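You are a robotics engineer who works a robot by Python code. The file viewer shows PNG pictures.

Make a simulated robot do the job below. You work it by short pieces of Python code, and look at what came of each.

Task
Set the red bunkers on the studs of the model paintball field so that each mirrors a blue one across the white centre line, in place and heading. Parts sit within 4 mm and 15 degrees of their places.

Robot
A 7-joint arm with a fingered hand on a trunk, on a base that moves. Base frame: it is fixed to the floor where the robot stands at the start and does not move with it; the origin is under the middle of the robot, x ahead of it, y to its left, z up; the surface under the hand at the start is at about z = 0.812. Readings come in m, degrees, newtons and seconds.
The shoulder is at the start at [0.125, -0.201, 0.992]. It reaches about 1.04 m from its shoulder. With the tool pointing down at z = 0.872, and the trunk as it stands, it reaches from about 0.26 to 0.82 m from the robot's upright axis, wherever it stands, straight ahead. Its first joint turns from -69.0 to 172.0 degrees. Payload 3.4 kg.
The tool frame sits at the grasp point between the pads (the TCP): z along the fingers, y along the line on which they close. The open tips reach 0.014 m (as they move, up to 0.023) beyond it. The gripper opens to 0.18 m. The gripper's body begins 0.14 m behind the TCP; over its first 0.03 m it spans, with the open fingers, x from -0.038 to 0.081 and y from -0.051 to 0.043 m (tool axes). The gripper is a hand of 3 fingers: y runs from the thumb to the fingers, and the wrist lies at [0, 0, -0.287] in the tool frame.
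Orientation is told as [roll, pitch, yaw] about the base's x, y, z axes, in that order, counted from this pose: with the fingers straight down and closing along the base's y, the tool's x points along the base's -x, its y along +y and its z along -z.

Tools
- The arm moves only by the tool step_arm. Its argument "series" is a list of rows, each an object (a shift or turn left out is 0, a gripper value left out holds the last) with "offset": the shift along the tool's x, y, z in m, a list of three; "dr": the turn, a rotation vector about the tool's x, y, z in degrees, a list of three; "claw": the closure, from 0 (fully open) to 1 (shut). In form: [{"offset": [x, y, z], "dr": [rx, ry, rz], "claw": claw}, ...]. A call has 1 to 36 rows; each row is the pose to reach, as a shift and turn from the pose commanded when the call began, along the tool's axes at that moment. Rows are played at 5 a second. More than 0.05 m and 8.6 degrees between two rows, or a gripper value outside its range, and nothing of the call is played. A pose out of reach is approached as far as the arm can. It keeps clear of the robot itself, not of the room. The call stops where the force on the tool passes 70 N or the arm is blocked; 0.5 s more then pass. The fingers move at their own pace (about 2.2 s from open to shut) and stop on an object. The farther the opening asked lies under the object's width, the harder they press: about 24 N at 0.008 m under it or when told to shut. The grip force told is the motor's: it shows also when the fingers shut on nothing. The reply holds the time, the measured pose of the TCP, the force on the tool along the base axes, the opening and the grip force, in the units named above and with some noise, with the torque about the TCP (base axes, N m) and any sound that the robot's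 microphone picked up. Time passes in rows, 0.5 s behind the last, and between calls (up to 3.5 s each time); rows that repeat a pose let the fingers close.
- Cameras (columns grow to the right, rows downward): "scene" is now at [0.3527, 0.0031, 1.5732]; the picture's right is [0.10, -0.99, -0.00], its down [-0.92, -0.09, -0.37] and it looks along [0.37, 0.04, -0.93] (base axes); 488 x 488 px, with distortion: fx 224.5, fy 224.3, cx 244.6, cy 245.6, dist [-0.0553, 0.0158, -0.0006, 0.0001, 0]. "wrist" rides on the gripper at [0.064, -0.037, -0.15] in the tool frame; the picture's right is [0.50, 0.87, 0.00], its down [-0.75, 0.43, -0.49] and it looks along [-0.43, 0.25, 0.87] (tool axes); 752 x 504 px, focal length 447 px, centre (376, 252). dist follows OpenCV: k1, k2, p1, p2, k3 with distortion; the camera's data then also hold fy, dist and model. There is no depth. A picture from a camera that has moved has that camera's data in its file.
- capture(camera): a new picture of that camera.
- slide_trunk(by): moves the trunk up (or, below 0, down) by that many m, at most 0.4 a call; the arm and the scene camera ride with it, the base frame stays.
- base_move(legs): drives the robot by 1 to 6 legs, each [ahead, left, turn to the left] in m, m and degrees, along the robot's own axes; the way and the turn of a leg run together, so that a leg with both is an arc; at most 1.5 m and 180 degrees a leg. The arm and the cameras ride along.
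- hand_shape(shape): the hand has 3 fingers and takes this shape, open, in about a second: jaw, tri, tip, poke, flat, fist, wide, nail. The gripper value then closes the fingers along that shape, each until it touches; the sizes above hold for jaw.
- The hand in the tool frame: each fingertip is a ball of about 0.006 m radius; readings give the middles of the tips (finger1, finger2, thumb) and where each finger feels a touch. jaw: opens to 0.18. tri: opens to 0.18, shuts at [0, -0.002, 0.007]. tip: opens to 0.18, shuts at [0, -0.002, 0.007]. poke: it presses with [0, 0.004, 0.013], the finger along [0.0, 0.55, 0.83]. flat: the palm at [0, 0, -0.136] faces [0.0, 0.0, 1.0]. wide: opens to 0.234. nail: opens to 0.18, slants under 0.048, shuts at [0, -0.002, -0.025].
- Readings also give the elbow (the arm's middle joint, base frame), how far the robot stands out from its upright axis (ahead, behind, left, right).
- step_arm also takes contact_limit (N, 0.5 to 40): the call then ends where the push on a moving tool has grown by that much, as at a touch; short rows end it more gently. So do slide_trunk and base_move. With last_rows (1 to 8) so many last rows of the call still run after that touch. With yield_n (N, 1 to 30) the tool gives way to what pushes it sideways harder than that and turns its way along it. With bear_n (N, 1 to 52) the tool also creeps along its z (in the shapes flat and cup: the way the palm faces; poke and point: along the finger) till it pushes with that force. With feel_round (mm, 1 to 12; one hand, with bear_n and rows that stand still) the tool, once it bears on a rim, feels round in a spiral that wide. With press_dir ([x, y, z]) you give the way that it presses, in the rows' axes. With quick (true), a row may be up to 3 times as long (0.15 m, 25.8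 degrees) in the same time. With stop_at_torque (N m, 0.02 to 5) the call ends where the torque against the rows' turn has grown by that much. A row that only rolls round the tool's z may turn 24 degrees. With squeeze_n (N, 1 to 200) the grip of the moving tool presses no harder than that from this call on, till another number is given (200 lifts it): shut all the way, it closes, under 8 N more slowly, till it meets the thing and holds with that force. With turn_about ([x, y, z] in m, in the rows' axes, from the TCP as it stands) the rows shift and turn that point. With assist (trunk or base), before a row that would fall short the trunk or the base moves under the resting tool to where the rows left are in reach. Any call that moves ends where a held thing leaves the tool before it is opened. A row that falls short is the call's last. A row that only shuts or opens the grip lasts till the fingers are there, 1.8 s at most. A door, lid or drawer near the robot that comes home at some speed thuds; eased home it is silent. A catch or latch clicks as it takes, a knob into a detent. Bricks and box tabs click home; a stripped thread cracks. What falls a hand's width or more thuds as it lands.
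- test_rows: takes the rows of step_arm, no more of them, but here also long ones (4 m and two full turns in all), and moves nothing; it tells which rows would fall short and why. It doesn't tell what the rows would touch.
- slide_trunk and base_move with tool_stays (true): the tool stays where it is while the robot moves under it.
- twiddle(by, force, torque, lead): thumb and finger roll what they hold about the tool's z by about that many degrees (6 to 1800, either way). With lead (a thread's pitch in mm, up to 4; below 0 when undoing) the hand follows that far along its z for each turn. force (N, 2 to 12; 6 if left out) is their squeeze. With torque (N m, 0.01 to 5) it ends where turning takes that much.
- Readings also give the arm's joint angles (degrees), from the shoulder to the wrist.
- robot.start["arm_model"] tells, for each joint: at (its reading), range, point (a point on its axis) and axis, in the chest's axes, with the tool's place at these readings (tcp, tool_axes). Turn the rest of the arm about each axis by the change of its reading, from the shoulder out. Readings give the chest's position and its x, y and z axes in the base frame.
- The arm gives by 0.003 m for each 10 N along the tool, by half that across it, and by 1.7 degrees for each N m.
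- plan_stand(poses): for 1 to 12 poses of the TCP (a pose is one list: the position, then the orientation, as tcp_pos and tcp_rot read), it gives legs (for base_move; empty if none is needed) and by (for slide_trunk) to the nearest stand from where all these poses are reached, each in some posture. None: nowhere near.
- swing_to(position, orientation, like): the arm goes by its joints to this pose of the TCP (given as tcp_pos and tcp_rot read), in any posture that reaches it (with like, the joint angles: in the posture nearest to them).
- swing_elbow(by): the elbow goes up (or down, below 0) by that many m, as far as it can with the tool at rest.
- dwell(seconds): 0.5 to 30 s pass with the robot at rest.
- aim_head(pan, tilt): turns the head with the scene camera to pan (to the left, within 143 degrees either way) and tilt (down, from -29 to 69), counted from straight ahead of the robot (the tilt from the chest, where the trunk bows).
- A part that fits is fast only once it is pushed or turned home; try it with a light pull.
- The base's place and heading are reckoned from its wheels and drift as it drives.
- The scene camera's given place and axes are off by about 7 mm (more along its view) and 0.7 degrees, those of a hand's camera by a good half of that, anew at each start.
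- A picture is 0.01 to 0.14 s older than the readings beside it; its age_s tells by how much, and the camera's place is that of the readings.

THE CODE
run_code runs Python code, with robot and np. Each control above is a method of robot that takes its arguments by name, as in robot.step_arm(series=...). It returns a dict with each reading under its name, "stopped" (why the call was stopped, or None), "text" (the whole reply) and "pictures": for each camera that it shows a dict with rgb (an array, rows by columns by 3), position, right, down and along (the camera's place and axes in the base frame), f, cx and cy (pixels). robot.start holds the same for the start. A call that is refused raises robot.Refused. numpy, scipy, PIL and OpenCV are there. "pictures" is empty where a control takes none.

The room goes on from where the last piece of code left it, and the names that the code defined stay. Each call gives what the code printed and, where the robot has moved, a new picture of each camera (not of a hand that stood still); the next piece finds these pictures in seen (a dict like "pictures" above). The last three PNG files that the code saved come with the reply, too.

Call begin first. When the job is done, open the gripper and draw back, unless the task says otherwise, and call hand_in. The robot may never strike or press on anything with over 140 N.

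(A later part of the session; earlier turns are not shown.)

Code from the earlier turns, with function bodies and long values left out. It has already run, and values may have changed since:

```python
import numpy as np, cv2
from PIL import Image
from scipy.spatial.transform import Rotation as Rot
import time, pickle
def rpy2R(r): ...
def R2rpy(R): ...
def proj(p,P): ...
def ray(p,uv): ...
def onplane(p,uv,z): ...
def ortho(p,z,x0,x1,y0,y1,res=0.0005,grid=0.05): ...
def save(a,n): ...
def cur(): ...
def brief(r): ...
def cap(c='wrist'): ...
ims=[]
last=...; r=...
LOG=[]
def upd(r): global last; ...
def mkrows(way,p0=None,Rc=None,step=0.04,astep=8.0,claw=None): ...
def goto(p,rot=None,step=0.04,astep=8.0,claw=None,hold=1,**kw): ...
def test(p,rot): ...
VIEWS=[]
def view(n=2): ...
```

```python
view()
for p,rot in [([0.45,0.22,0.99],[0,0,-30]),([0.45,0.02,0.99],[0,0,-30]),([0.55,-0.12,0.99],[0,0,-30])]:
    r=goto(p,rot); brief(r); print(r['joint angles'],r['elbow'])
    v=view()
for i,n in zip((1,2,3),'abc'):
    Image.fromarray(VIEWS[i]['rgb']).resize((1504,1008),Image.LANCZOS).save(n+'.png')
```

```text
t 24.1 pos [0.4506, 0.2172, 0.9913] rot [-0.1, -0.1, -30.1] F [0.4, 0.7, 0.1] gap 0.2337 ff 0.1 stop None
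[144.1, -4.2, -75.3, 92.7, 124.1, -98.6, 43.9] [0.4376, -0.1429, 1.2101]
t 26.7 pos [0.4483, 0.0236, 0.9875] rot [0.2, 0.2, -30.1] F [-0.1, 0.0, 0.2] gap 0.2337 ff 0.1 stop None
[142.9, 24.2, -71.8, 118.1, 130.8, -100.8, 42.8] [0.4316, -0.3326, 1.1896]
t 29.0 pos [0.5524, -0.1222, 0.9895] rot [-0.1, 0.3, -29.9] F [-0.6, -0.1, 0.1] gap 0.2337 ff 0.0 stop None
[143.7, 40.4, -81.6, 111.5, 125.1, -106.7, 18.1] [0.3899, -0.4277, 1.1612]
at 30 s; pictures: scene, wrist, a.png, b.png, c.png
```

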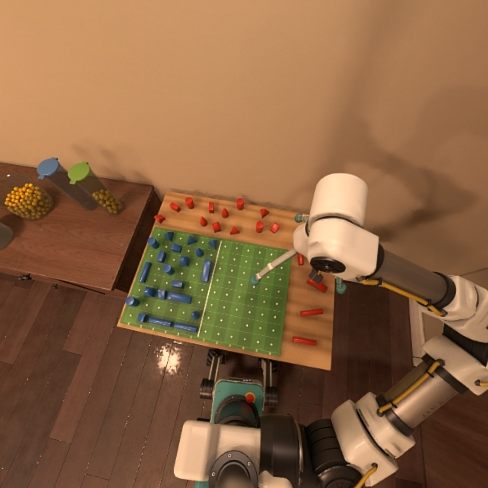

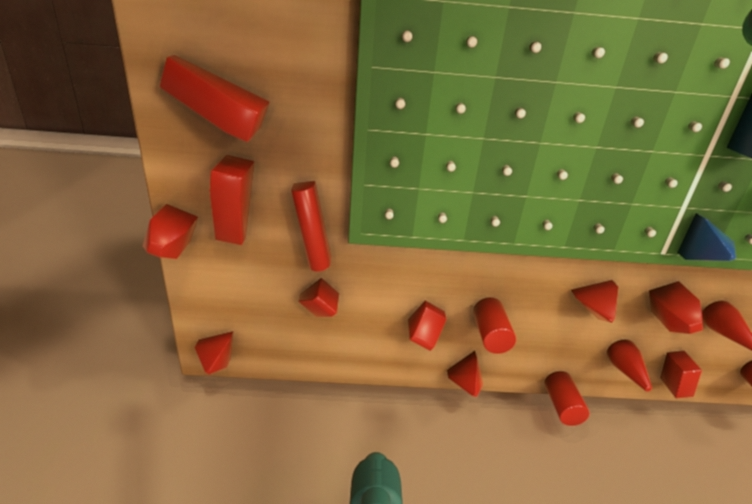

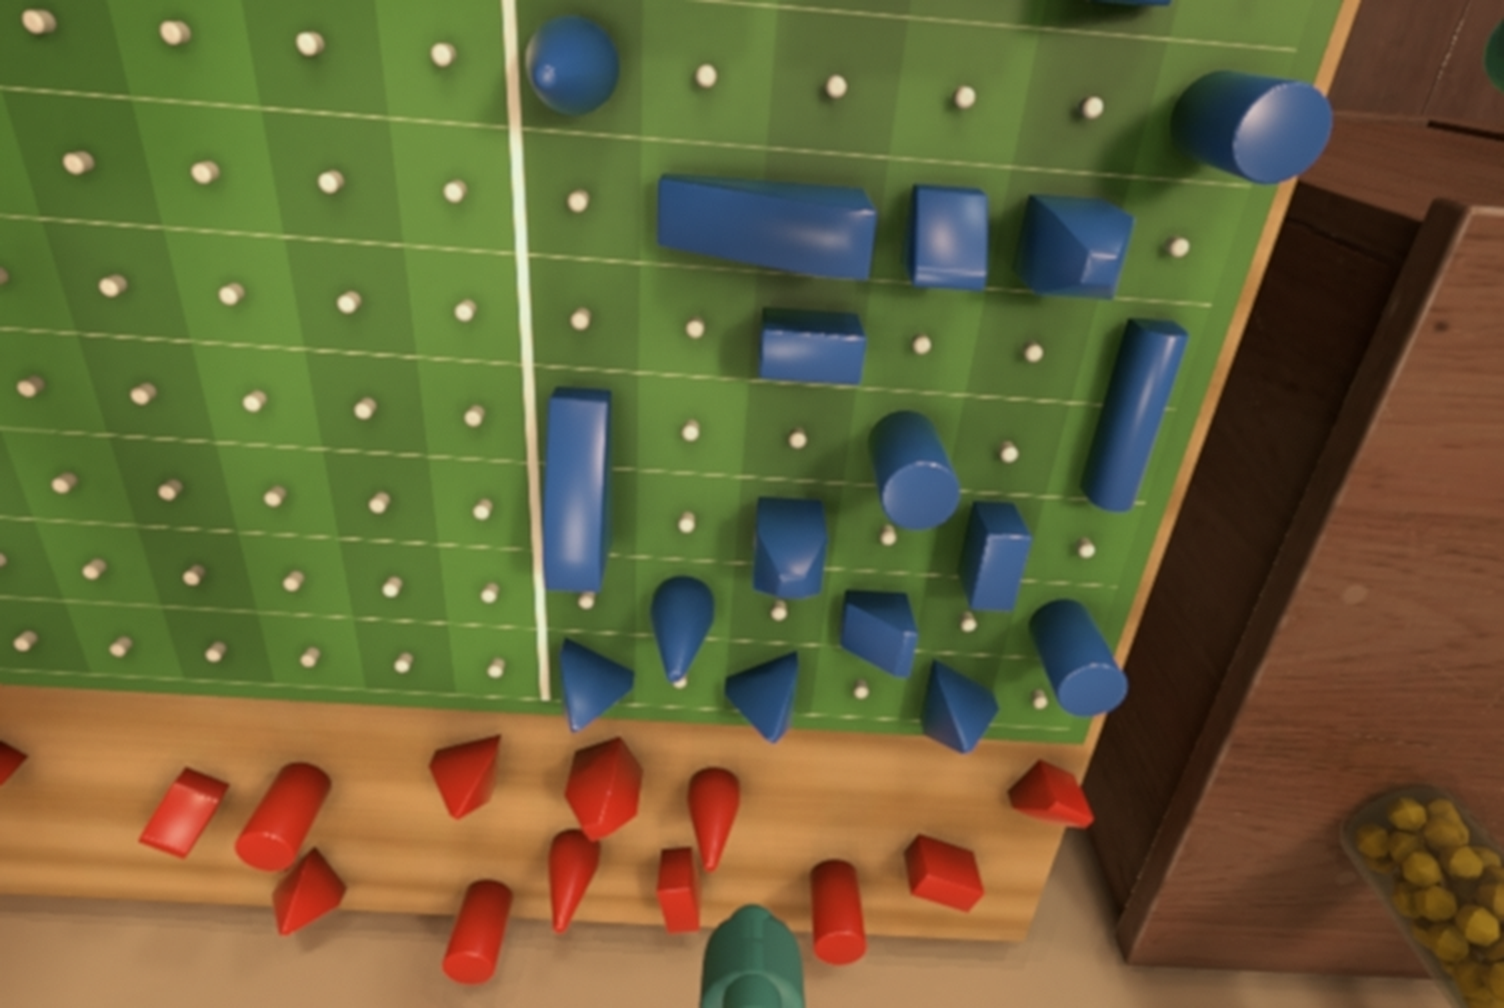

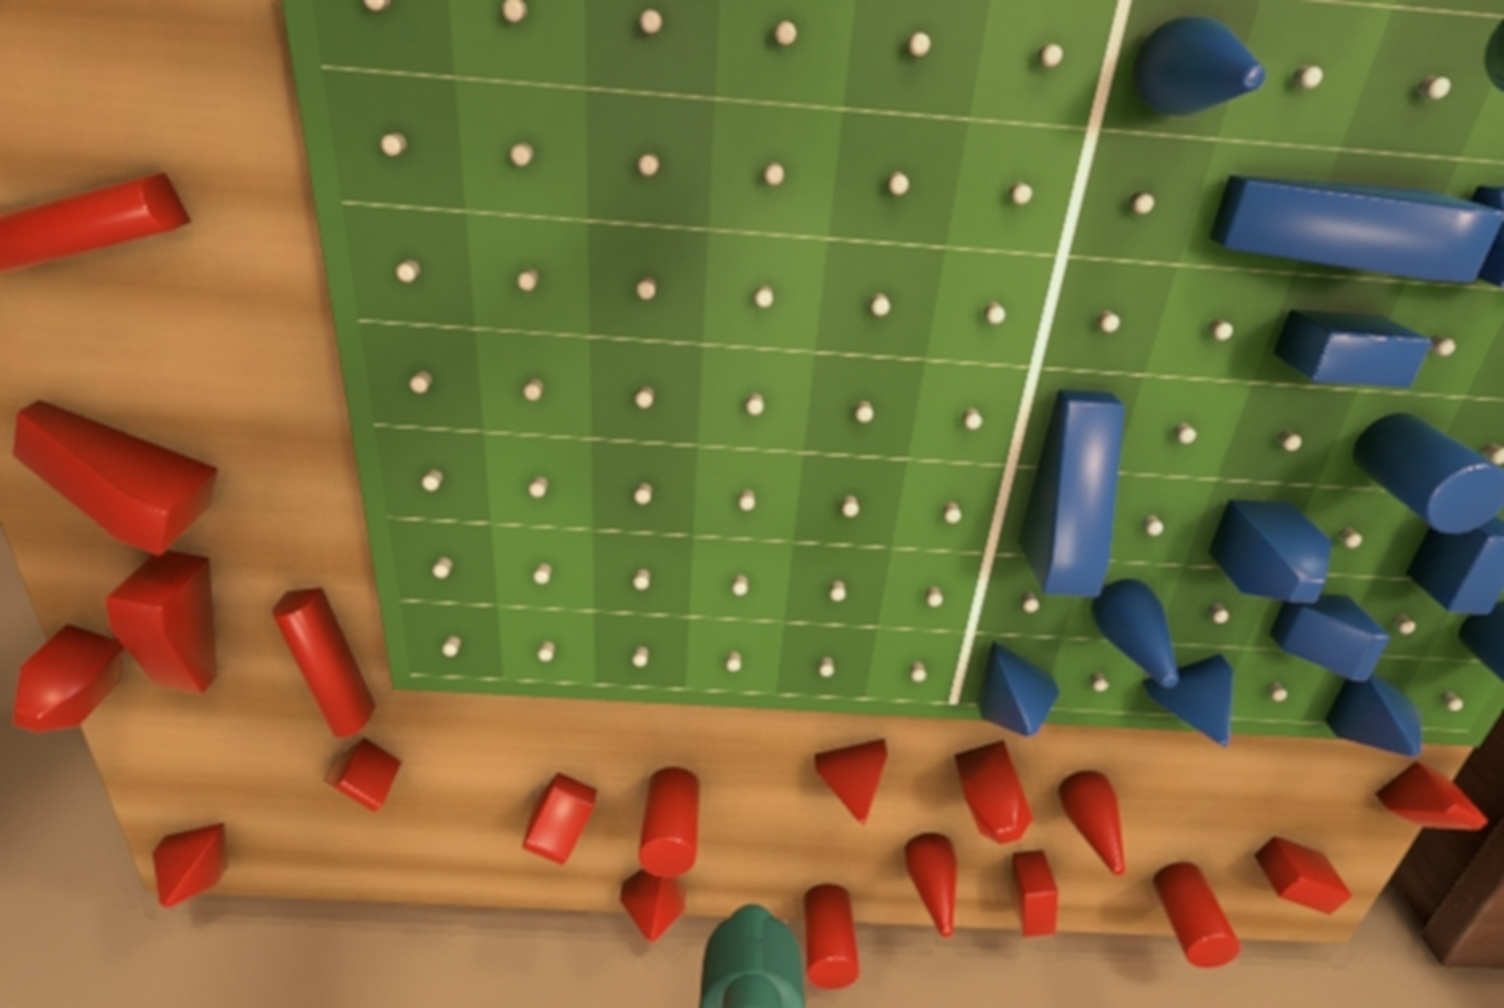

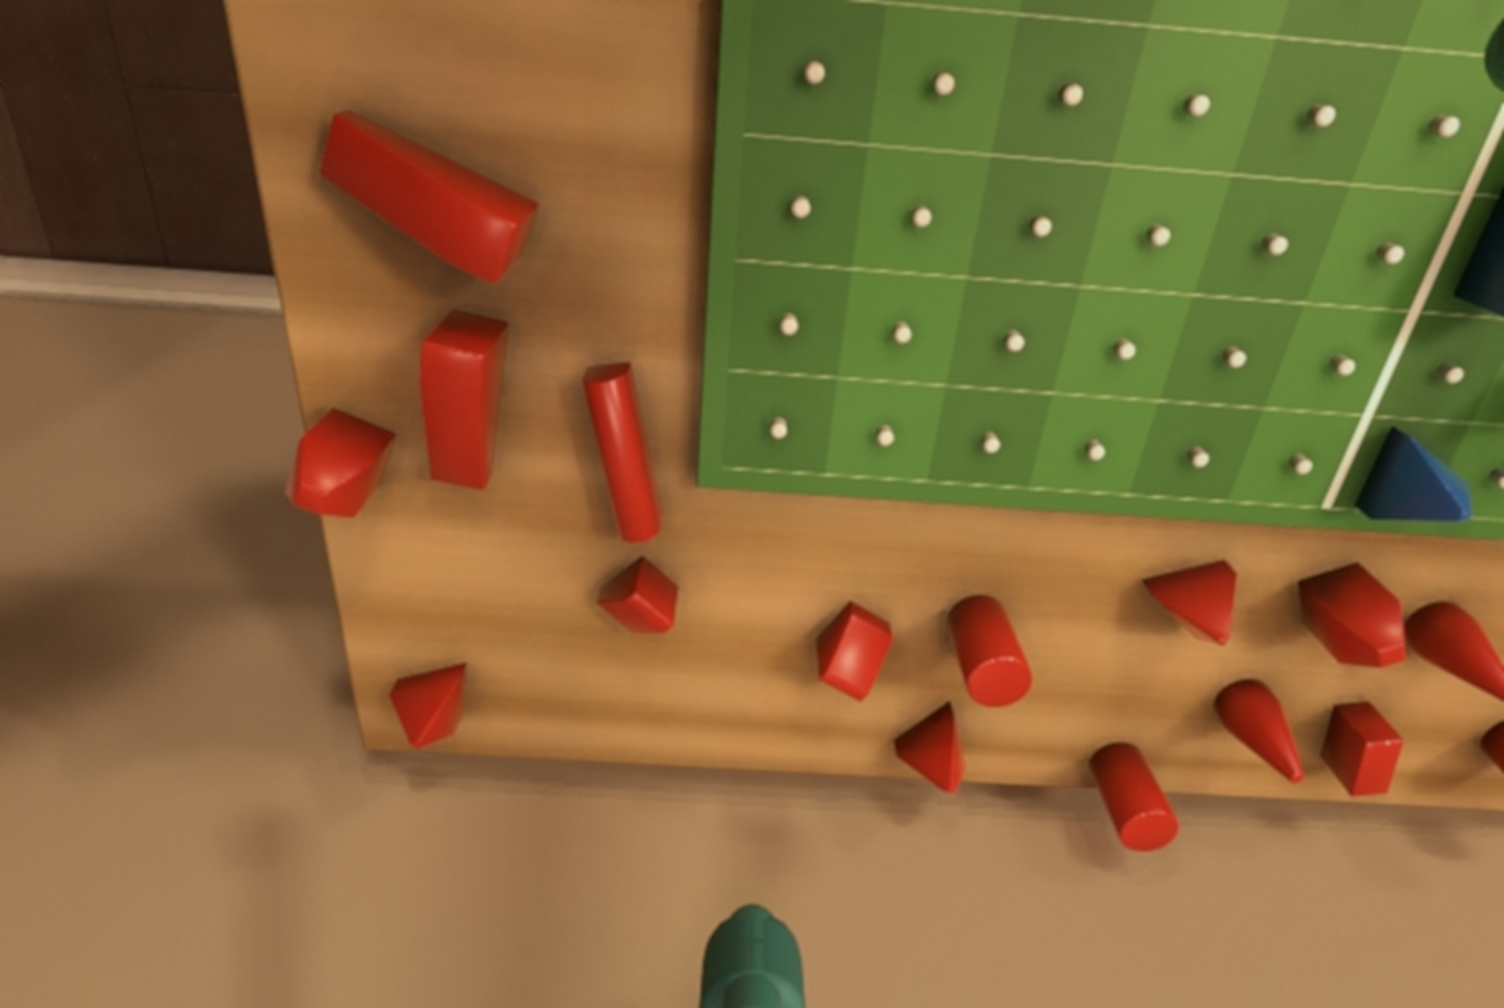

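```python
def lookpose(target,yaw,z=0.95,tilt=0):
    # tool pose so that the camera axis hits target; tilt>0 makes the camera look more straight down
    R=rpy2R([0,0,yaw])
    R=R@Rot.from_rotvec(np.radians(tilt)*np.array([0.5,0.866,0])).as_matrix()
    c=R@np.array([0.064,-0.037,-0.15]); a=R@np.array([-0.427,0.2465,0.87])
    t=(target[2]-z-c[2])/a[2]
    p=np.array(target)-c-t*a
    return p,R
for tl in (0,15):
    p,R=lookpose([0.5,0,0.812],-30,0.95,tl); print(p,R2rpy(R),R@np.array([-0.427,0.2465,0.87]))
plan=[([0.47,0.0,0.812],-30,0.95,25),([0.50,0.0,0.812],-120,0.95,0),([0.50,0.26,0.812],-120,0.95,0),([0.47,0.26,0.812],-30,0.95,25),([0.5,0.28,0.812],60,0.95,0),([0.5,0.26,0.812],150,0.95,0),([0.5,0.0,0.812],150,0.95,0),([0.5,0.0,0.812],60,0.95,0)]
for a in plan:
    p,R=lookpose(*a); print(p.round(3),R2rpy(R).round(0),test(p,R).split('\n')[0])
```

```text
[4.10711442e-01 5.11290602e-05 9.50000000e-01] [  0.   0. -30.] [ 4.93042847e-01 -2.47379671e-05 -8.70000000e-01]
[4.54244531e-01 5.10925073e-05 9.50000000e-01] [ -7.63073238  12.95215974 -30.86745124] [ 2.51075826e-01 -2.78114738e-05 -9.67962902e-01]
[0.449 0.    0.95 ] [-13.  21. -32.] every row is in reach
[0.5   0.089 0.95 ] [   0.    0. -120.] every row is in reach
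[0.5   0.349 0.95 ] [   0.    0. -120.] would fall short: row 5 (row 5: joint 2 at its end (1 is at the shoulder); short by 0.019 m and 4.0 degrees; no clear posture reaches the last pose from here; it does with the base 0.071 m ahead and 0.071 to the left; it does with the tool turned by [14.0, 4.0, 0.0] degrees about the base axes; with assist the robot looks for a place from which the rows are in reach)
[0.449 0.26  0.95 ] [-13.  21. -32.] every row is in reach
[0.5   0.191 0.95 ] [ 0.  0. 60.] every row is in reach
[0.589 0.26  0.95 ] [  0.   0. 150.] every row is in reach
[ 0.589 -0.     0.95 ] [  0.   0. 150.] every row is in reach
[ 0.5   -0.089  0.95 ] [ 0.  0. 60.] every row is in reach
at 30 s; pictures: scene, wrist
```

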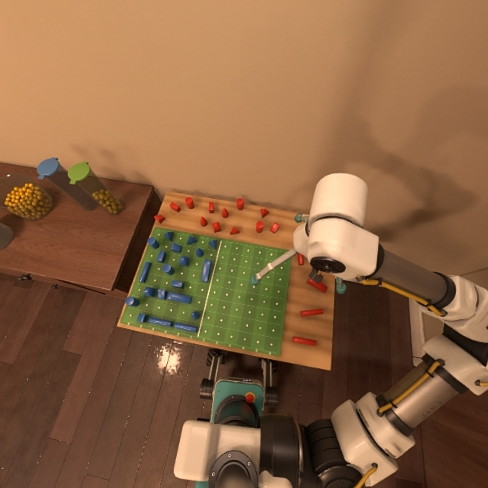

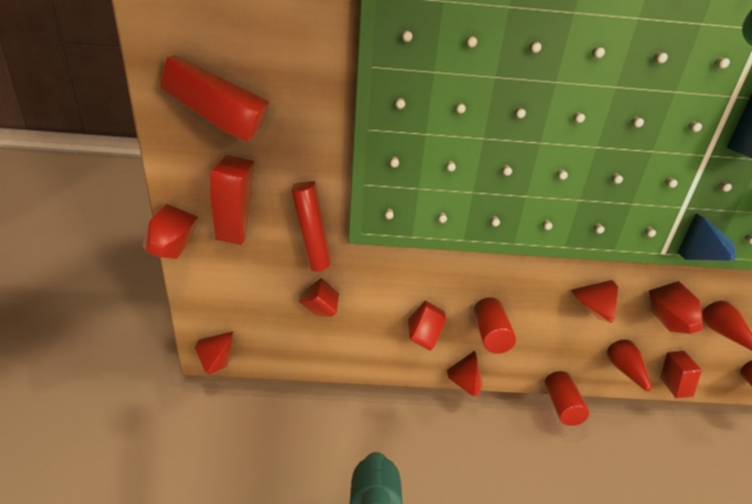

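```python
print(VIEWS[-1]['poss'])
def view(n=3):
    r=upd(robot.dwell(seconds=0.5))
    ps=[cap()[0] for i in range(n)]
    p=dict(ps[0]); p['rgb']=np.mean([q['rgb'].astype(float) for q in ps],0).round().astype(np.uint8)
    for k in ('position','right','down','along'): p[k]=np.mean([q[k] for q in ps],0)
    p['tcp_pos']=np.array(r['tcp_pos']); p['tcp_rot']=np.array(r['tcp_rot']); p['joints']=r['joint angles']; p['tips']=r['fingertips']; p['base']=r['robot x, y, heading']
    p['poss']=[q['position'] for q in ps]; p['chest']=r['chest position']
    VIEWS.append(p); return p
plan=[([0.47,0.0,0.812],-30,0.95,25),([0.50,0.0,0.812],-120,0.95,0),([0.52,0.2,0.812],-120,0.95,0),([0.47,0.26,0.812],-30,0.95,25)]
for a in plan:
    p,R=lookpose(*a); r=goto(p,R); brief(r); print(p.round(4),r['joint angles']); v=view()
print(v['poss'])
def big(v,n,sc=2): Image.fromarray(v['rgb']).resize((752*sc,504*sc),Image.LANCZOS).save(n)
big(VIEWS[-2],'a.png'); big(VIEWS[-1],'b.png')
```

```text
[array([ 0.478 , -0.1206,  1.141 ]), array([ 0.478 , -0.1206,  1.141 ])]
t 32.0 pos [0.4504, 0.0007, 0.947] rot [-13.1, 21.2, -32.2] F [-0.4, -0.3, 1.2] gap 0.2337 ff 0.2 stop None
[4.494e-01 1.000e-04 9.500e-01] [140.6, 25.4, -83.2, 105.8, 145.4, -101.8, 29.4]
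t 35.5 pos [0.5009, 0.0894, 0.9538] rot [0.0, -0.1, -120.5] F [-0.6, -0.5, 1.3] gap 0.2337 ff 0.1 stop None
[0.5001 0.0893 0.95  ] [152.5, 14.6, -89.4, 107.4, 130.5, -88.8, 122.8]
t 38.5 pos [0.5189, 0.2886, 0.9479] rot [0.1, 0.0, -120.1] F [-0.4, 0.0, -0.1] gap 0.2337 ff 0.0 stop None
[0.5201 0.2893 0.95  ] [150.2, -16.2, -88.4, 71.4, 127.2, -92.8, 119.3]
t 42.2 pos [0.4492, 0.262, 0.9512] rot [-13.1, 21.4, -32.5] F [0.2, 0.2, 0.3] gap 0.2337 ff 0.0 stop None
[0.4494 0.2601 0.95  ] [134.2, -13.8, -71.5, 69.8, 132.0, -107.2, 37.9]
[array([0.4443, 0.2616, 1.1179]), array([0.4443, 0.2616, 1.1179]), array([0.4443, 0.2616, 1.1179])]
at 43 s; pictures: scene, wrist, a.png, b.png
```

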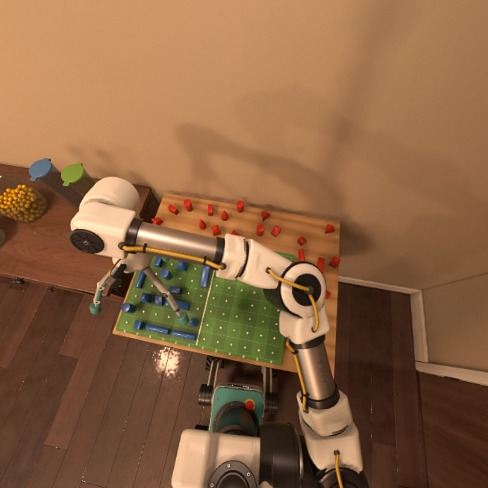

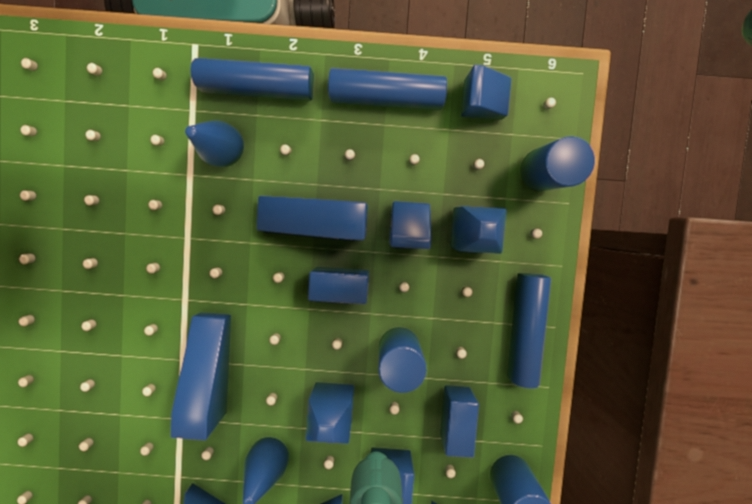

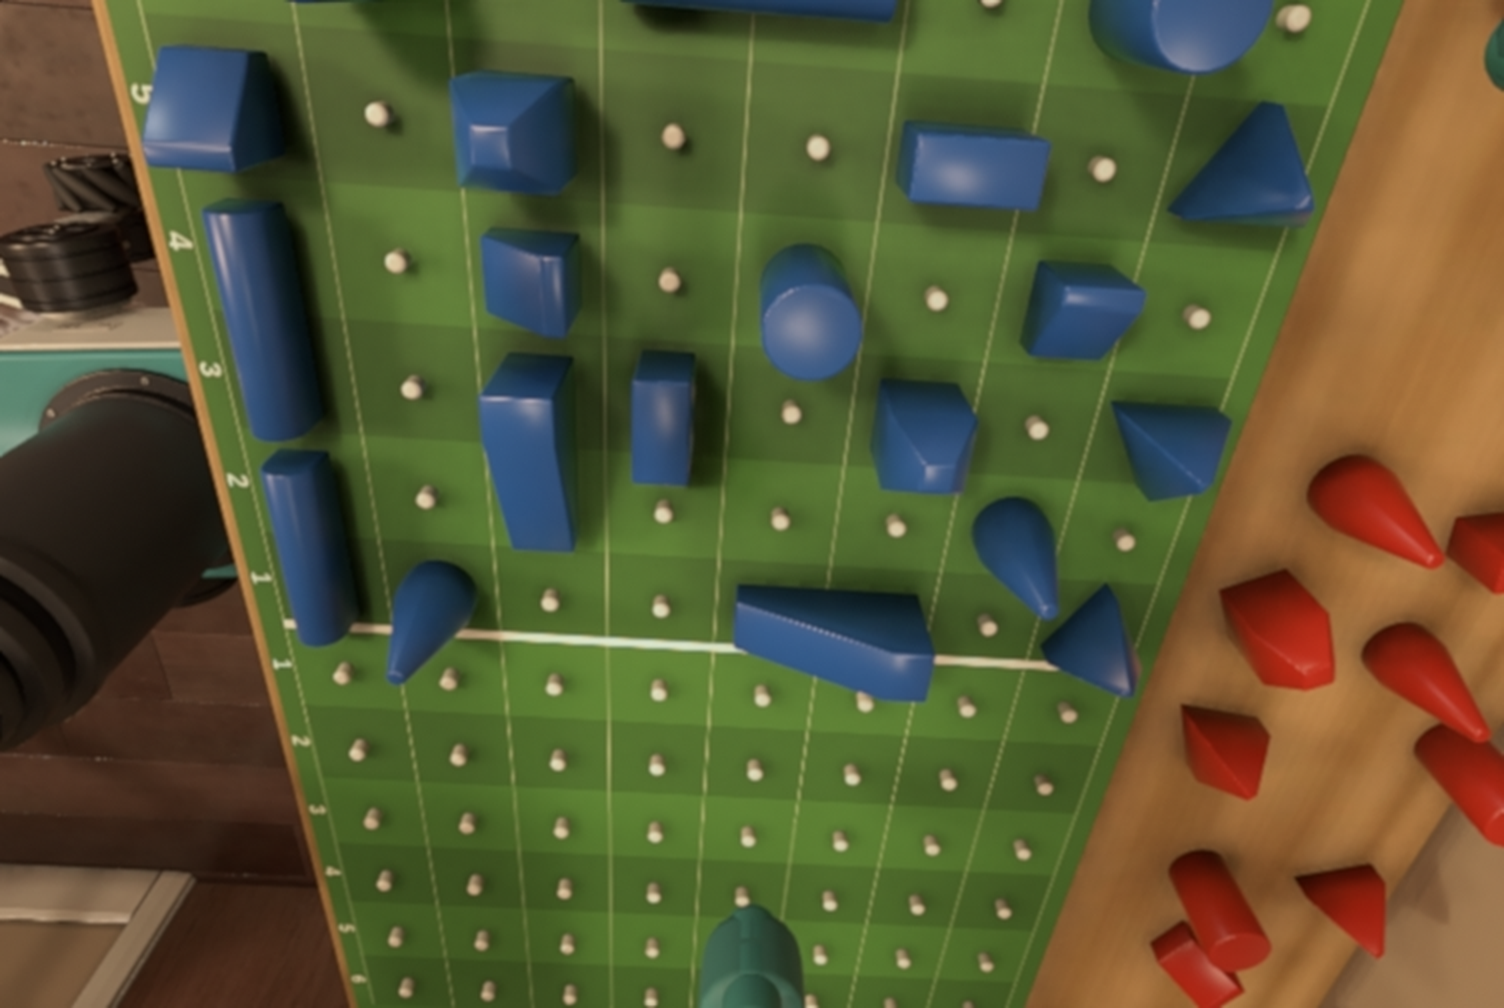

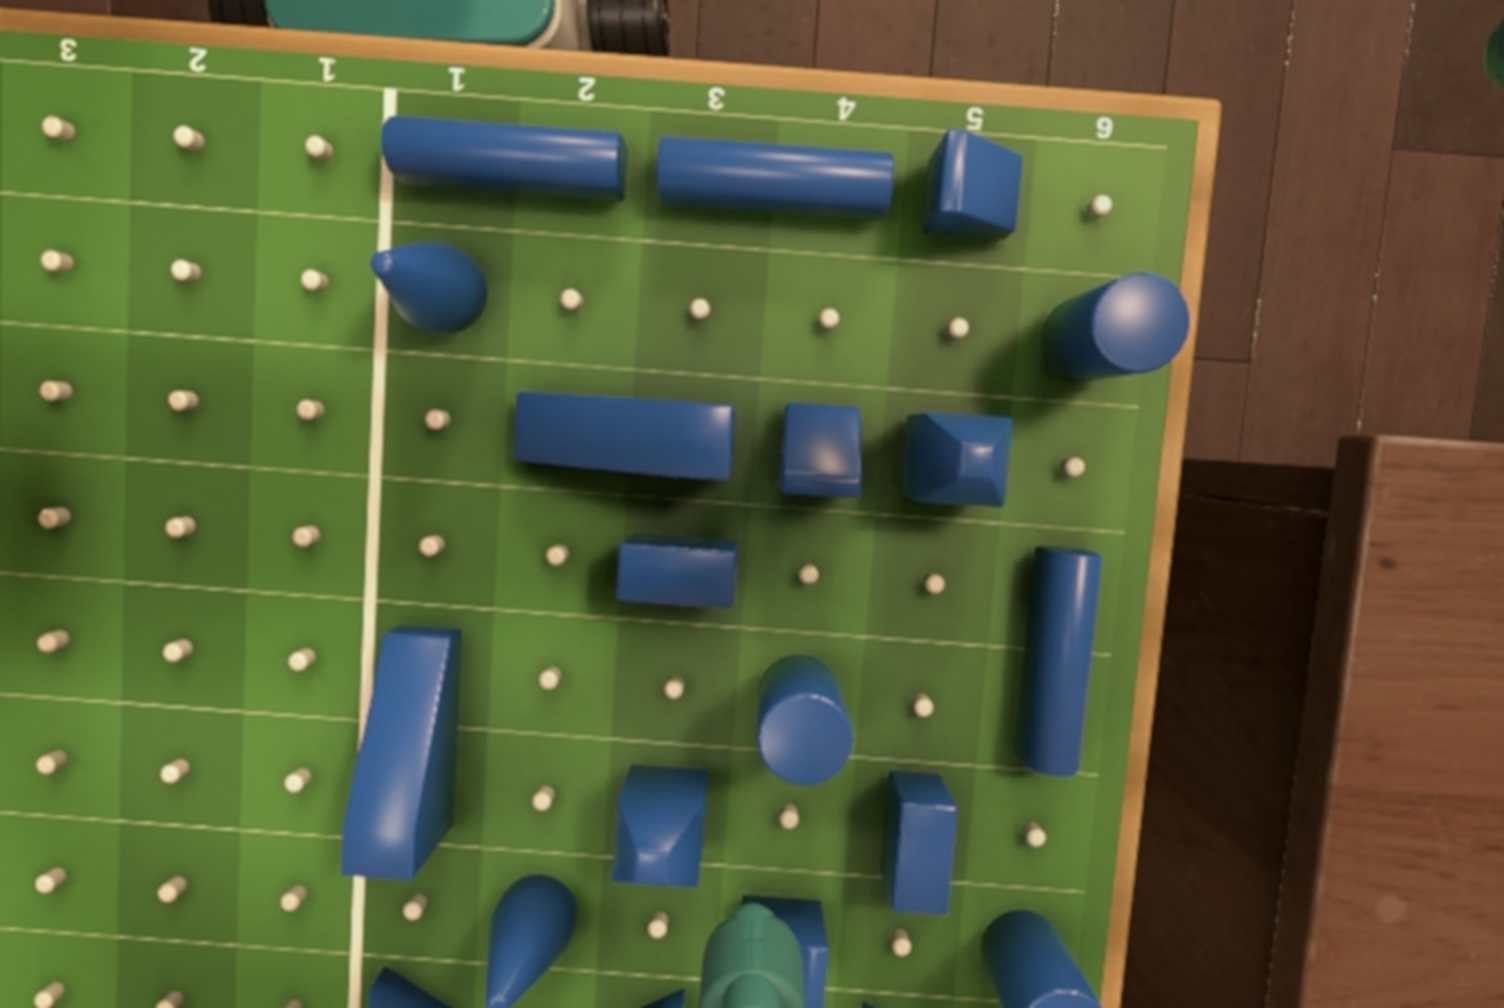

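```python
def view(n=3,store=True):
    ps=[];rs=[]
    for i in range(n):
        rs.append(upd(robot.dwell(seconds=0.5))); ps.append(cap()[0])
    r=rs[-1]
    p=dict(ps[0]); p['rgb']=np.mean([q['rgb'].astype(float) for q in ps],0).round().astype(np.uint8)
    for k in ('position','right','down','along'): p[k]=np.mean([q[k] for q in ps],0)
    p['tcp_pos']=np.mean([q['tcp_pos'] for q in rs],0); p['tcp_R']=Rot.from_matrix([rpy2R(q['tcp_rot']) for q in rs]).mean().as_matrix(); p['tcp_rot']=R2rpy(p['tcp_R'])
    p['joints']=r['joint angles']; p['tips']=np.mean([q['fingertips'] for q in rs],0); p['base']=r['robot x, y, heading']
    p['poss']=[q['position'] for q in ps]; p['chest']=r['chest position']; p['rs']=[(q['tcp_pos'],q['tcp_rot']) for q in rs]
    if store: VIEWS.append(p)
    return p
plan=[([0.58,0.26,0.812],-30,0.93,15),([0.5,0.28,0.812],60,0.95,0),([0.52,0.26,0.812],150,0.95,0),([0.5,0.0,0.812],150,0.95,0),([0.5,0.0,0.812],60,0.95,0)]
for a in plan:
    p,R=lookpose(*a); r=goto(p,R); brief(r); print(p.round(4),r['joint angles']); v=view()
print(v['poss'],v['rs'])
big(VIEWS[-5],'a.png');big(VIEWS[-4],'b.png'); big(VIEWS[-3],'c.png')
```

```text
t 43.9 pos [0.5387, 0.259, 0.9309] rot [-7.8, 13.2, -30.7] F [0.2, -0.3, -0.2] gap 0.2337 ff 0.0 stop None
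[0.5394 0.2601 0.93  ] [135.5, -15.5, -77.8, 61.3, 122.8, -106.9, 25.6]
t 48.5 pos [0.5001, 0.191, 0.9489] rot [-0.1, -0.2, 60.2] F [-0.6, 0.3, 0.2] gap 0.2337 ff 0.0 stop None
[0.4999 0.1907 0.95  ] [141.7, -0.8, -74.8, 94.5, 119.4, -100.9, -48.2]
t 53.0 pos [0.6107, 0.2609, 0.949] rot [0.0, 0.1, 150.0] F [0.0, -0.2, -0.4] gap 0.2337 ff 0.1 stop None
[0.6093 0.2599 0.95  ] [138.2, -17.0, -77.8, 58.8, 108.8, -105.7, -159.0]
t 56.7 pos [0.5908, -0.0014, 0.9494] rot [-0.1, 0.2, 149.9] F [-0.5, -1.2, -0.8] gap 0.2337 ff 0.1 stop None
[ 5.893e-01 -1.000e-04  9.500e-01] [136.1, 24.1, -77.8, 103.6, 116.9, -105.1, -154.5]
t 61.2 pos [0.499, -0.0872, 0.9518] rot [0.2, -0.2, 60.3] F [0.2, -0.6, 0.4] gap 0.2337 ff 0.1 stop None
[ 0.4999 -0.0893  0.95  ] [152.3, 40.2, -88.5, 122.2, 130.7, -96.1, -65.7]
[array([ 0.4995, -0.1621,  1.1002]), array([ 0.4995, -0.162 ,  1.1002]), array([ 0.4995, -0.1621,  1.1003])] [([0.4994, -0.0874, 0.9514], [0.4, 0.0, 60.3]), ([0.4994, -0.0873, 0.9514], [0.3, -0.1, 60.3]), ([0.4994, -0.0873, 0.9514], [0.3, -0.1, 60.3])]
at 63 s; pictures: scene, wrist, a.png, b.png, c.png
```

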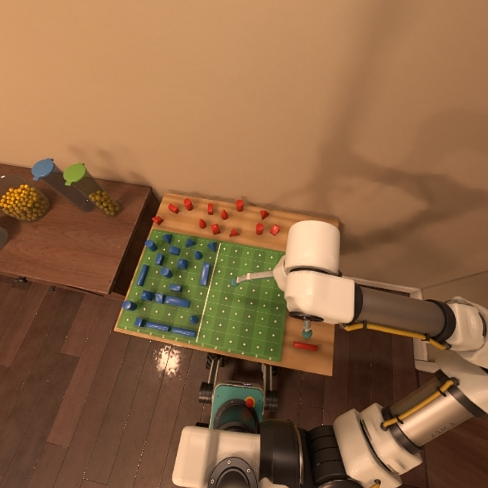

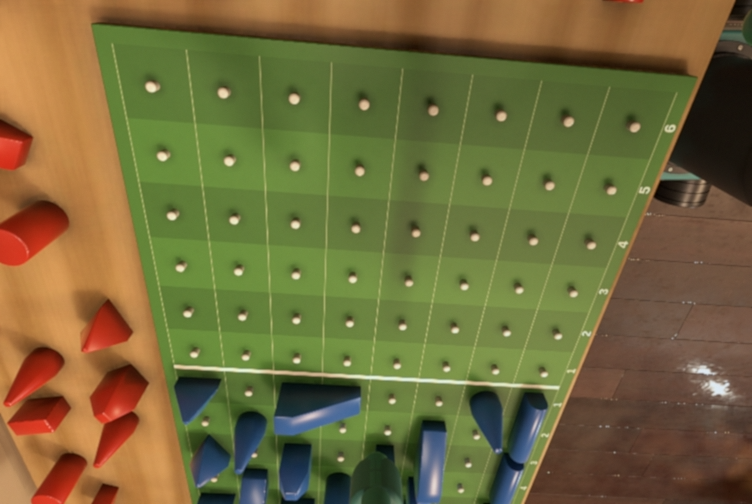

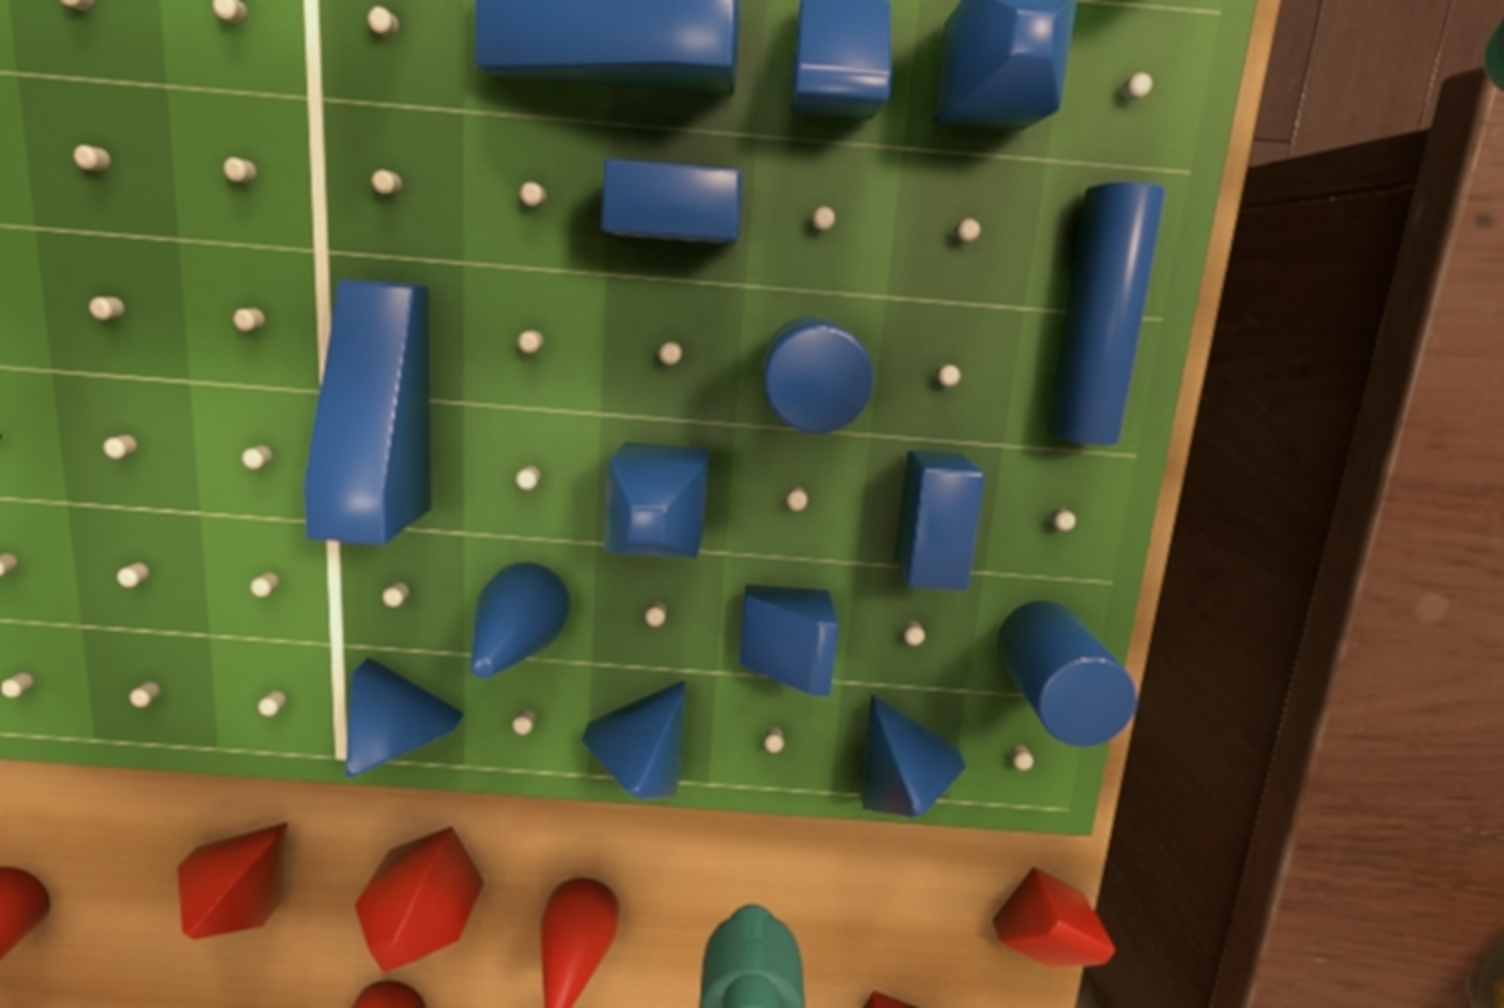

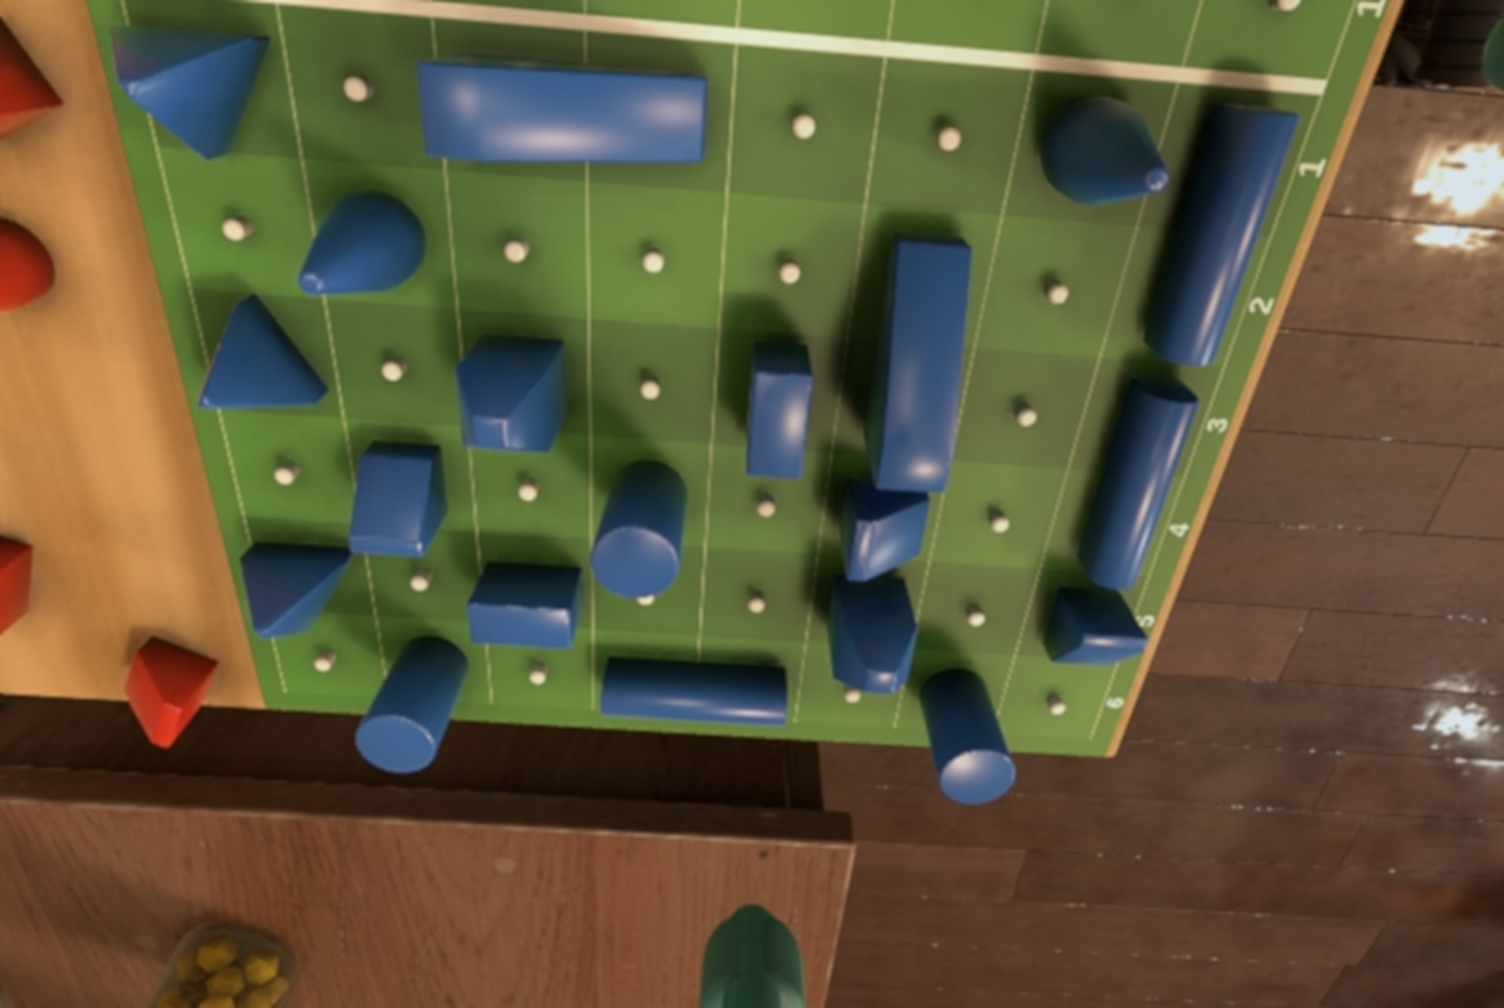

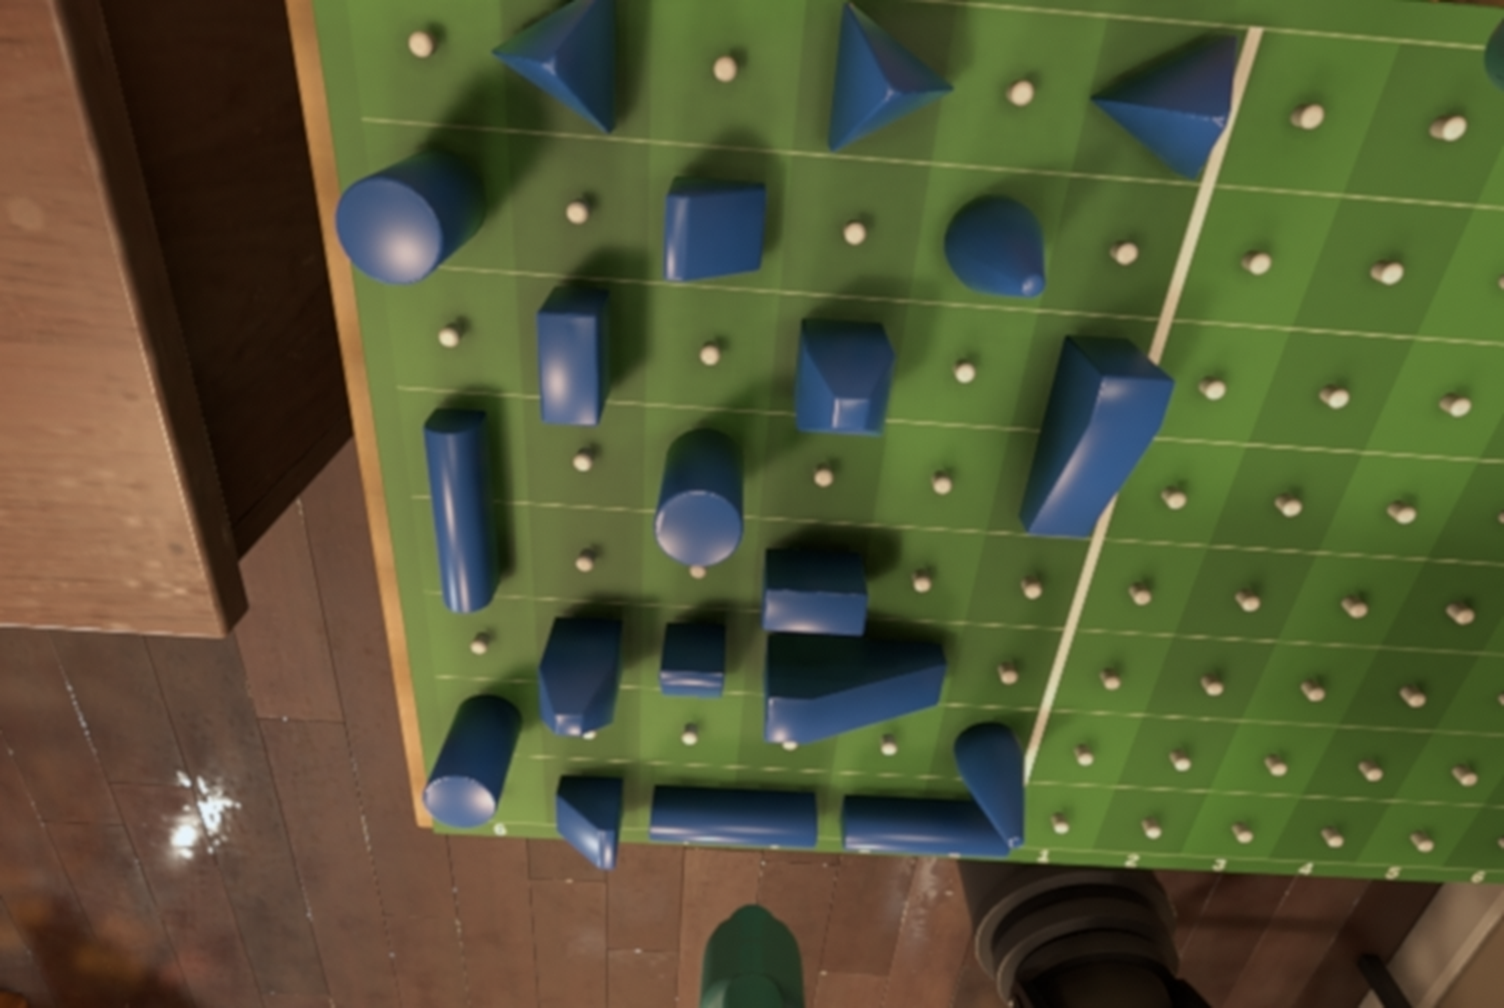

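```python
pickle.dump(VIEWS,open('views.pkl','wb'))
a=VIEWS[8]['rgb'][30:250,20:300]
b=VIEWS[10]['rgb'][230:450,470:750]
save(np.vstack([cv2.resize(x,None,fx=5,fy=5,interpolation=cv2.INTER_CUBIC)[:700] for x in (a,b)]),'a.png')
print(len(VIEWS))
```

```text
13
at 63 s; pictures: a.png
```

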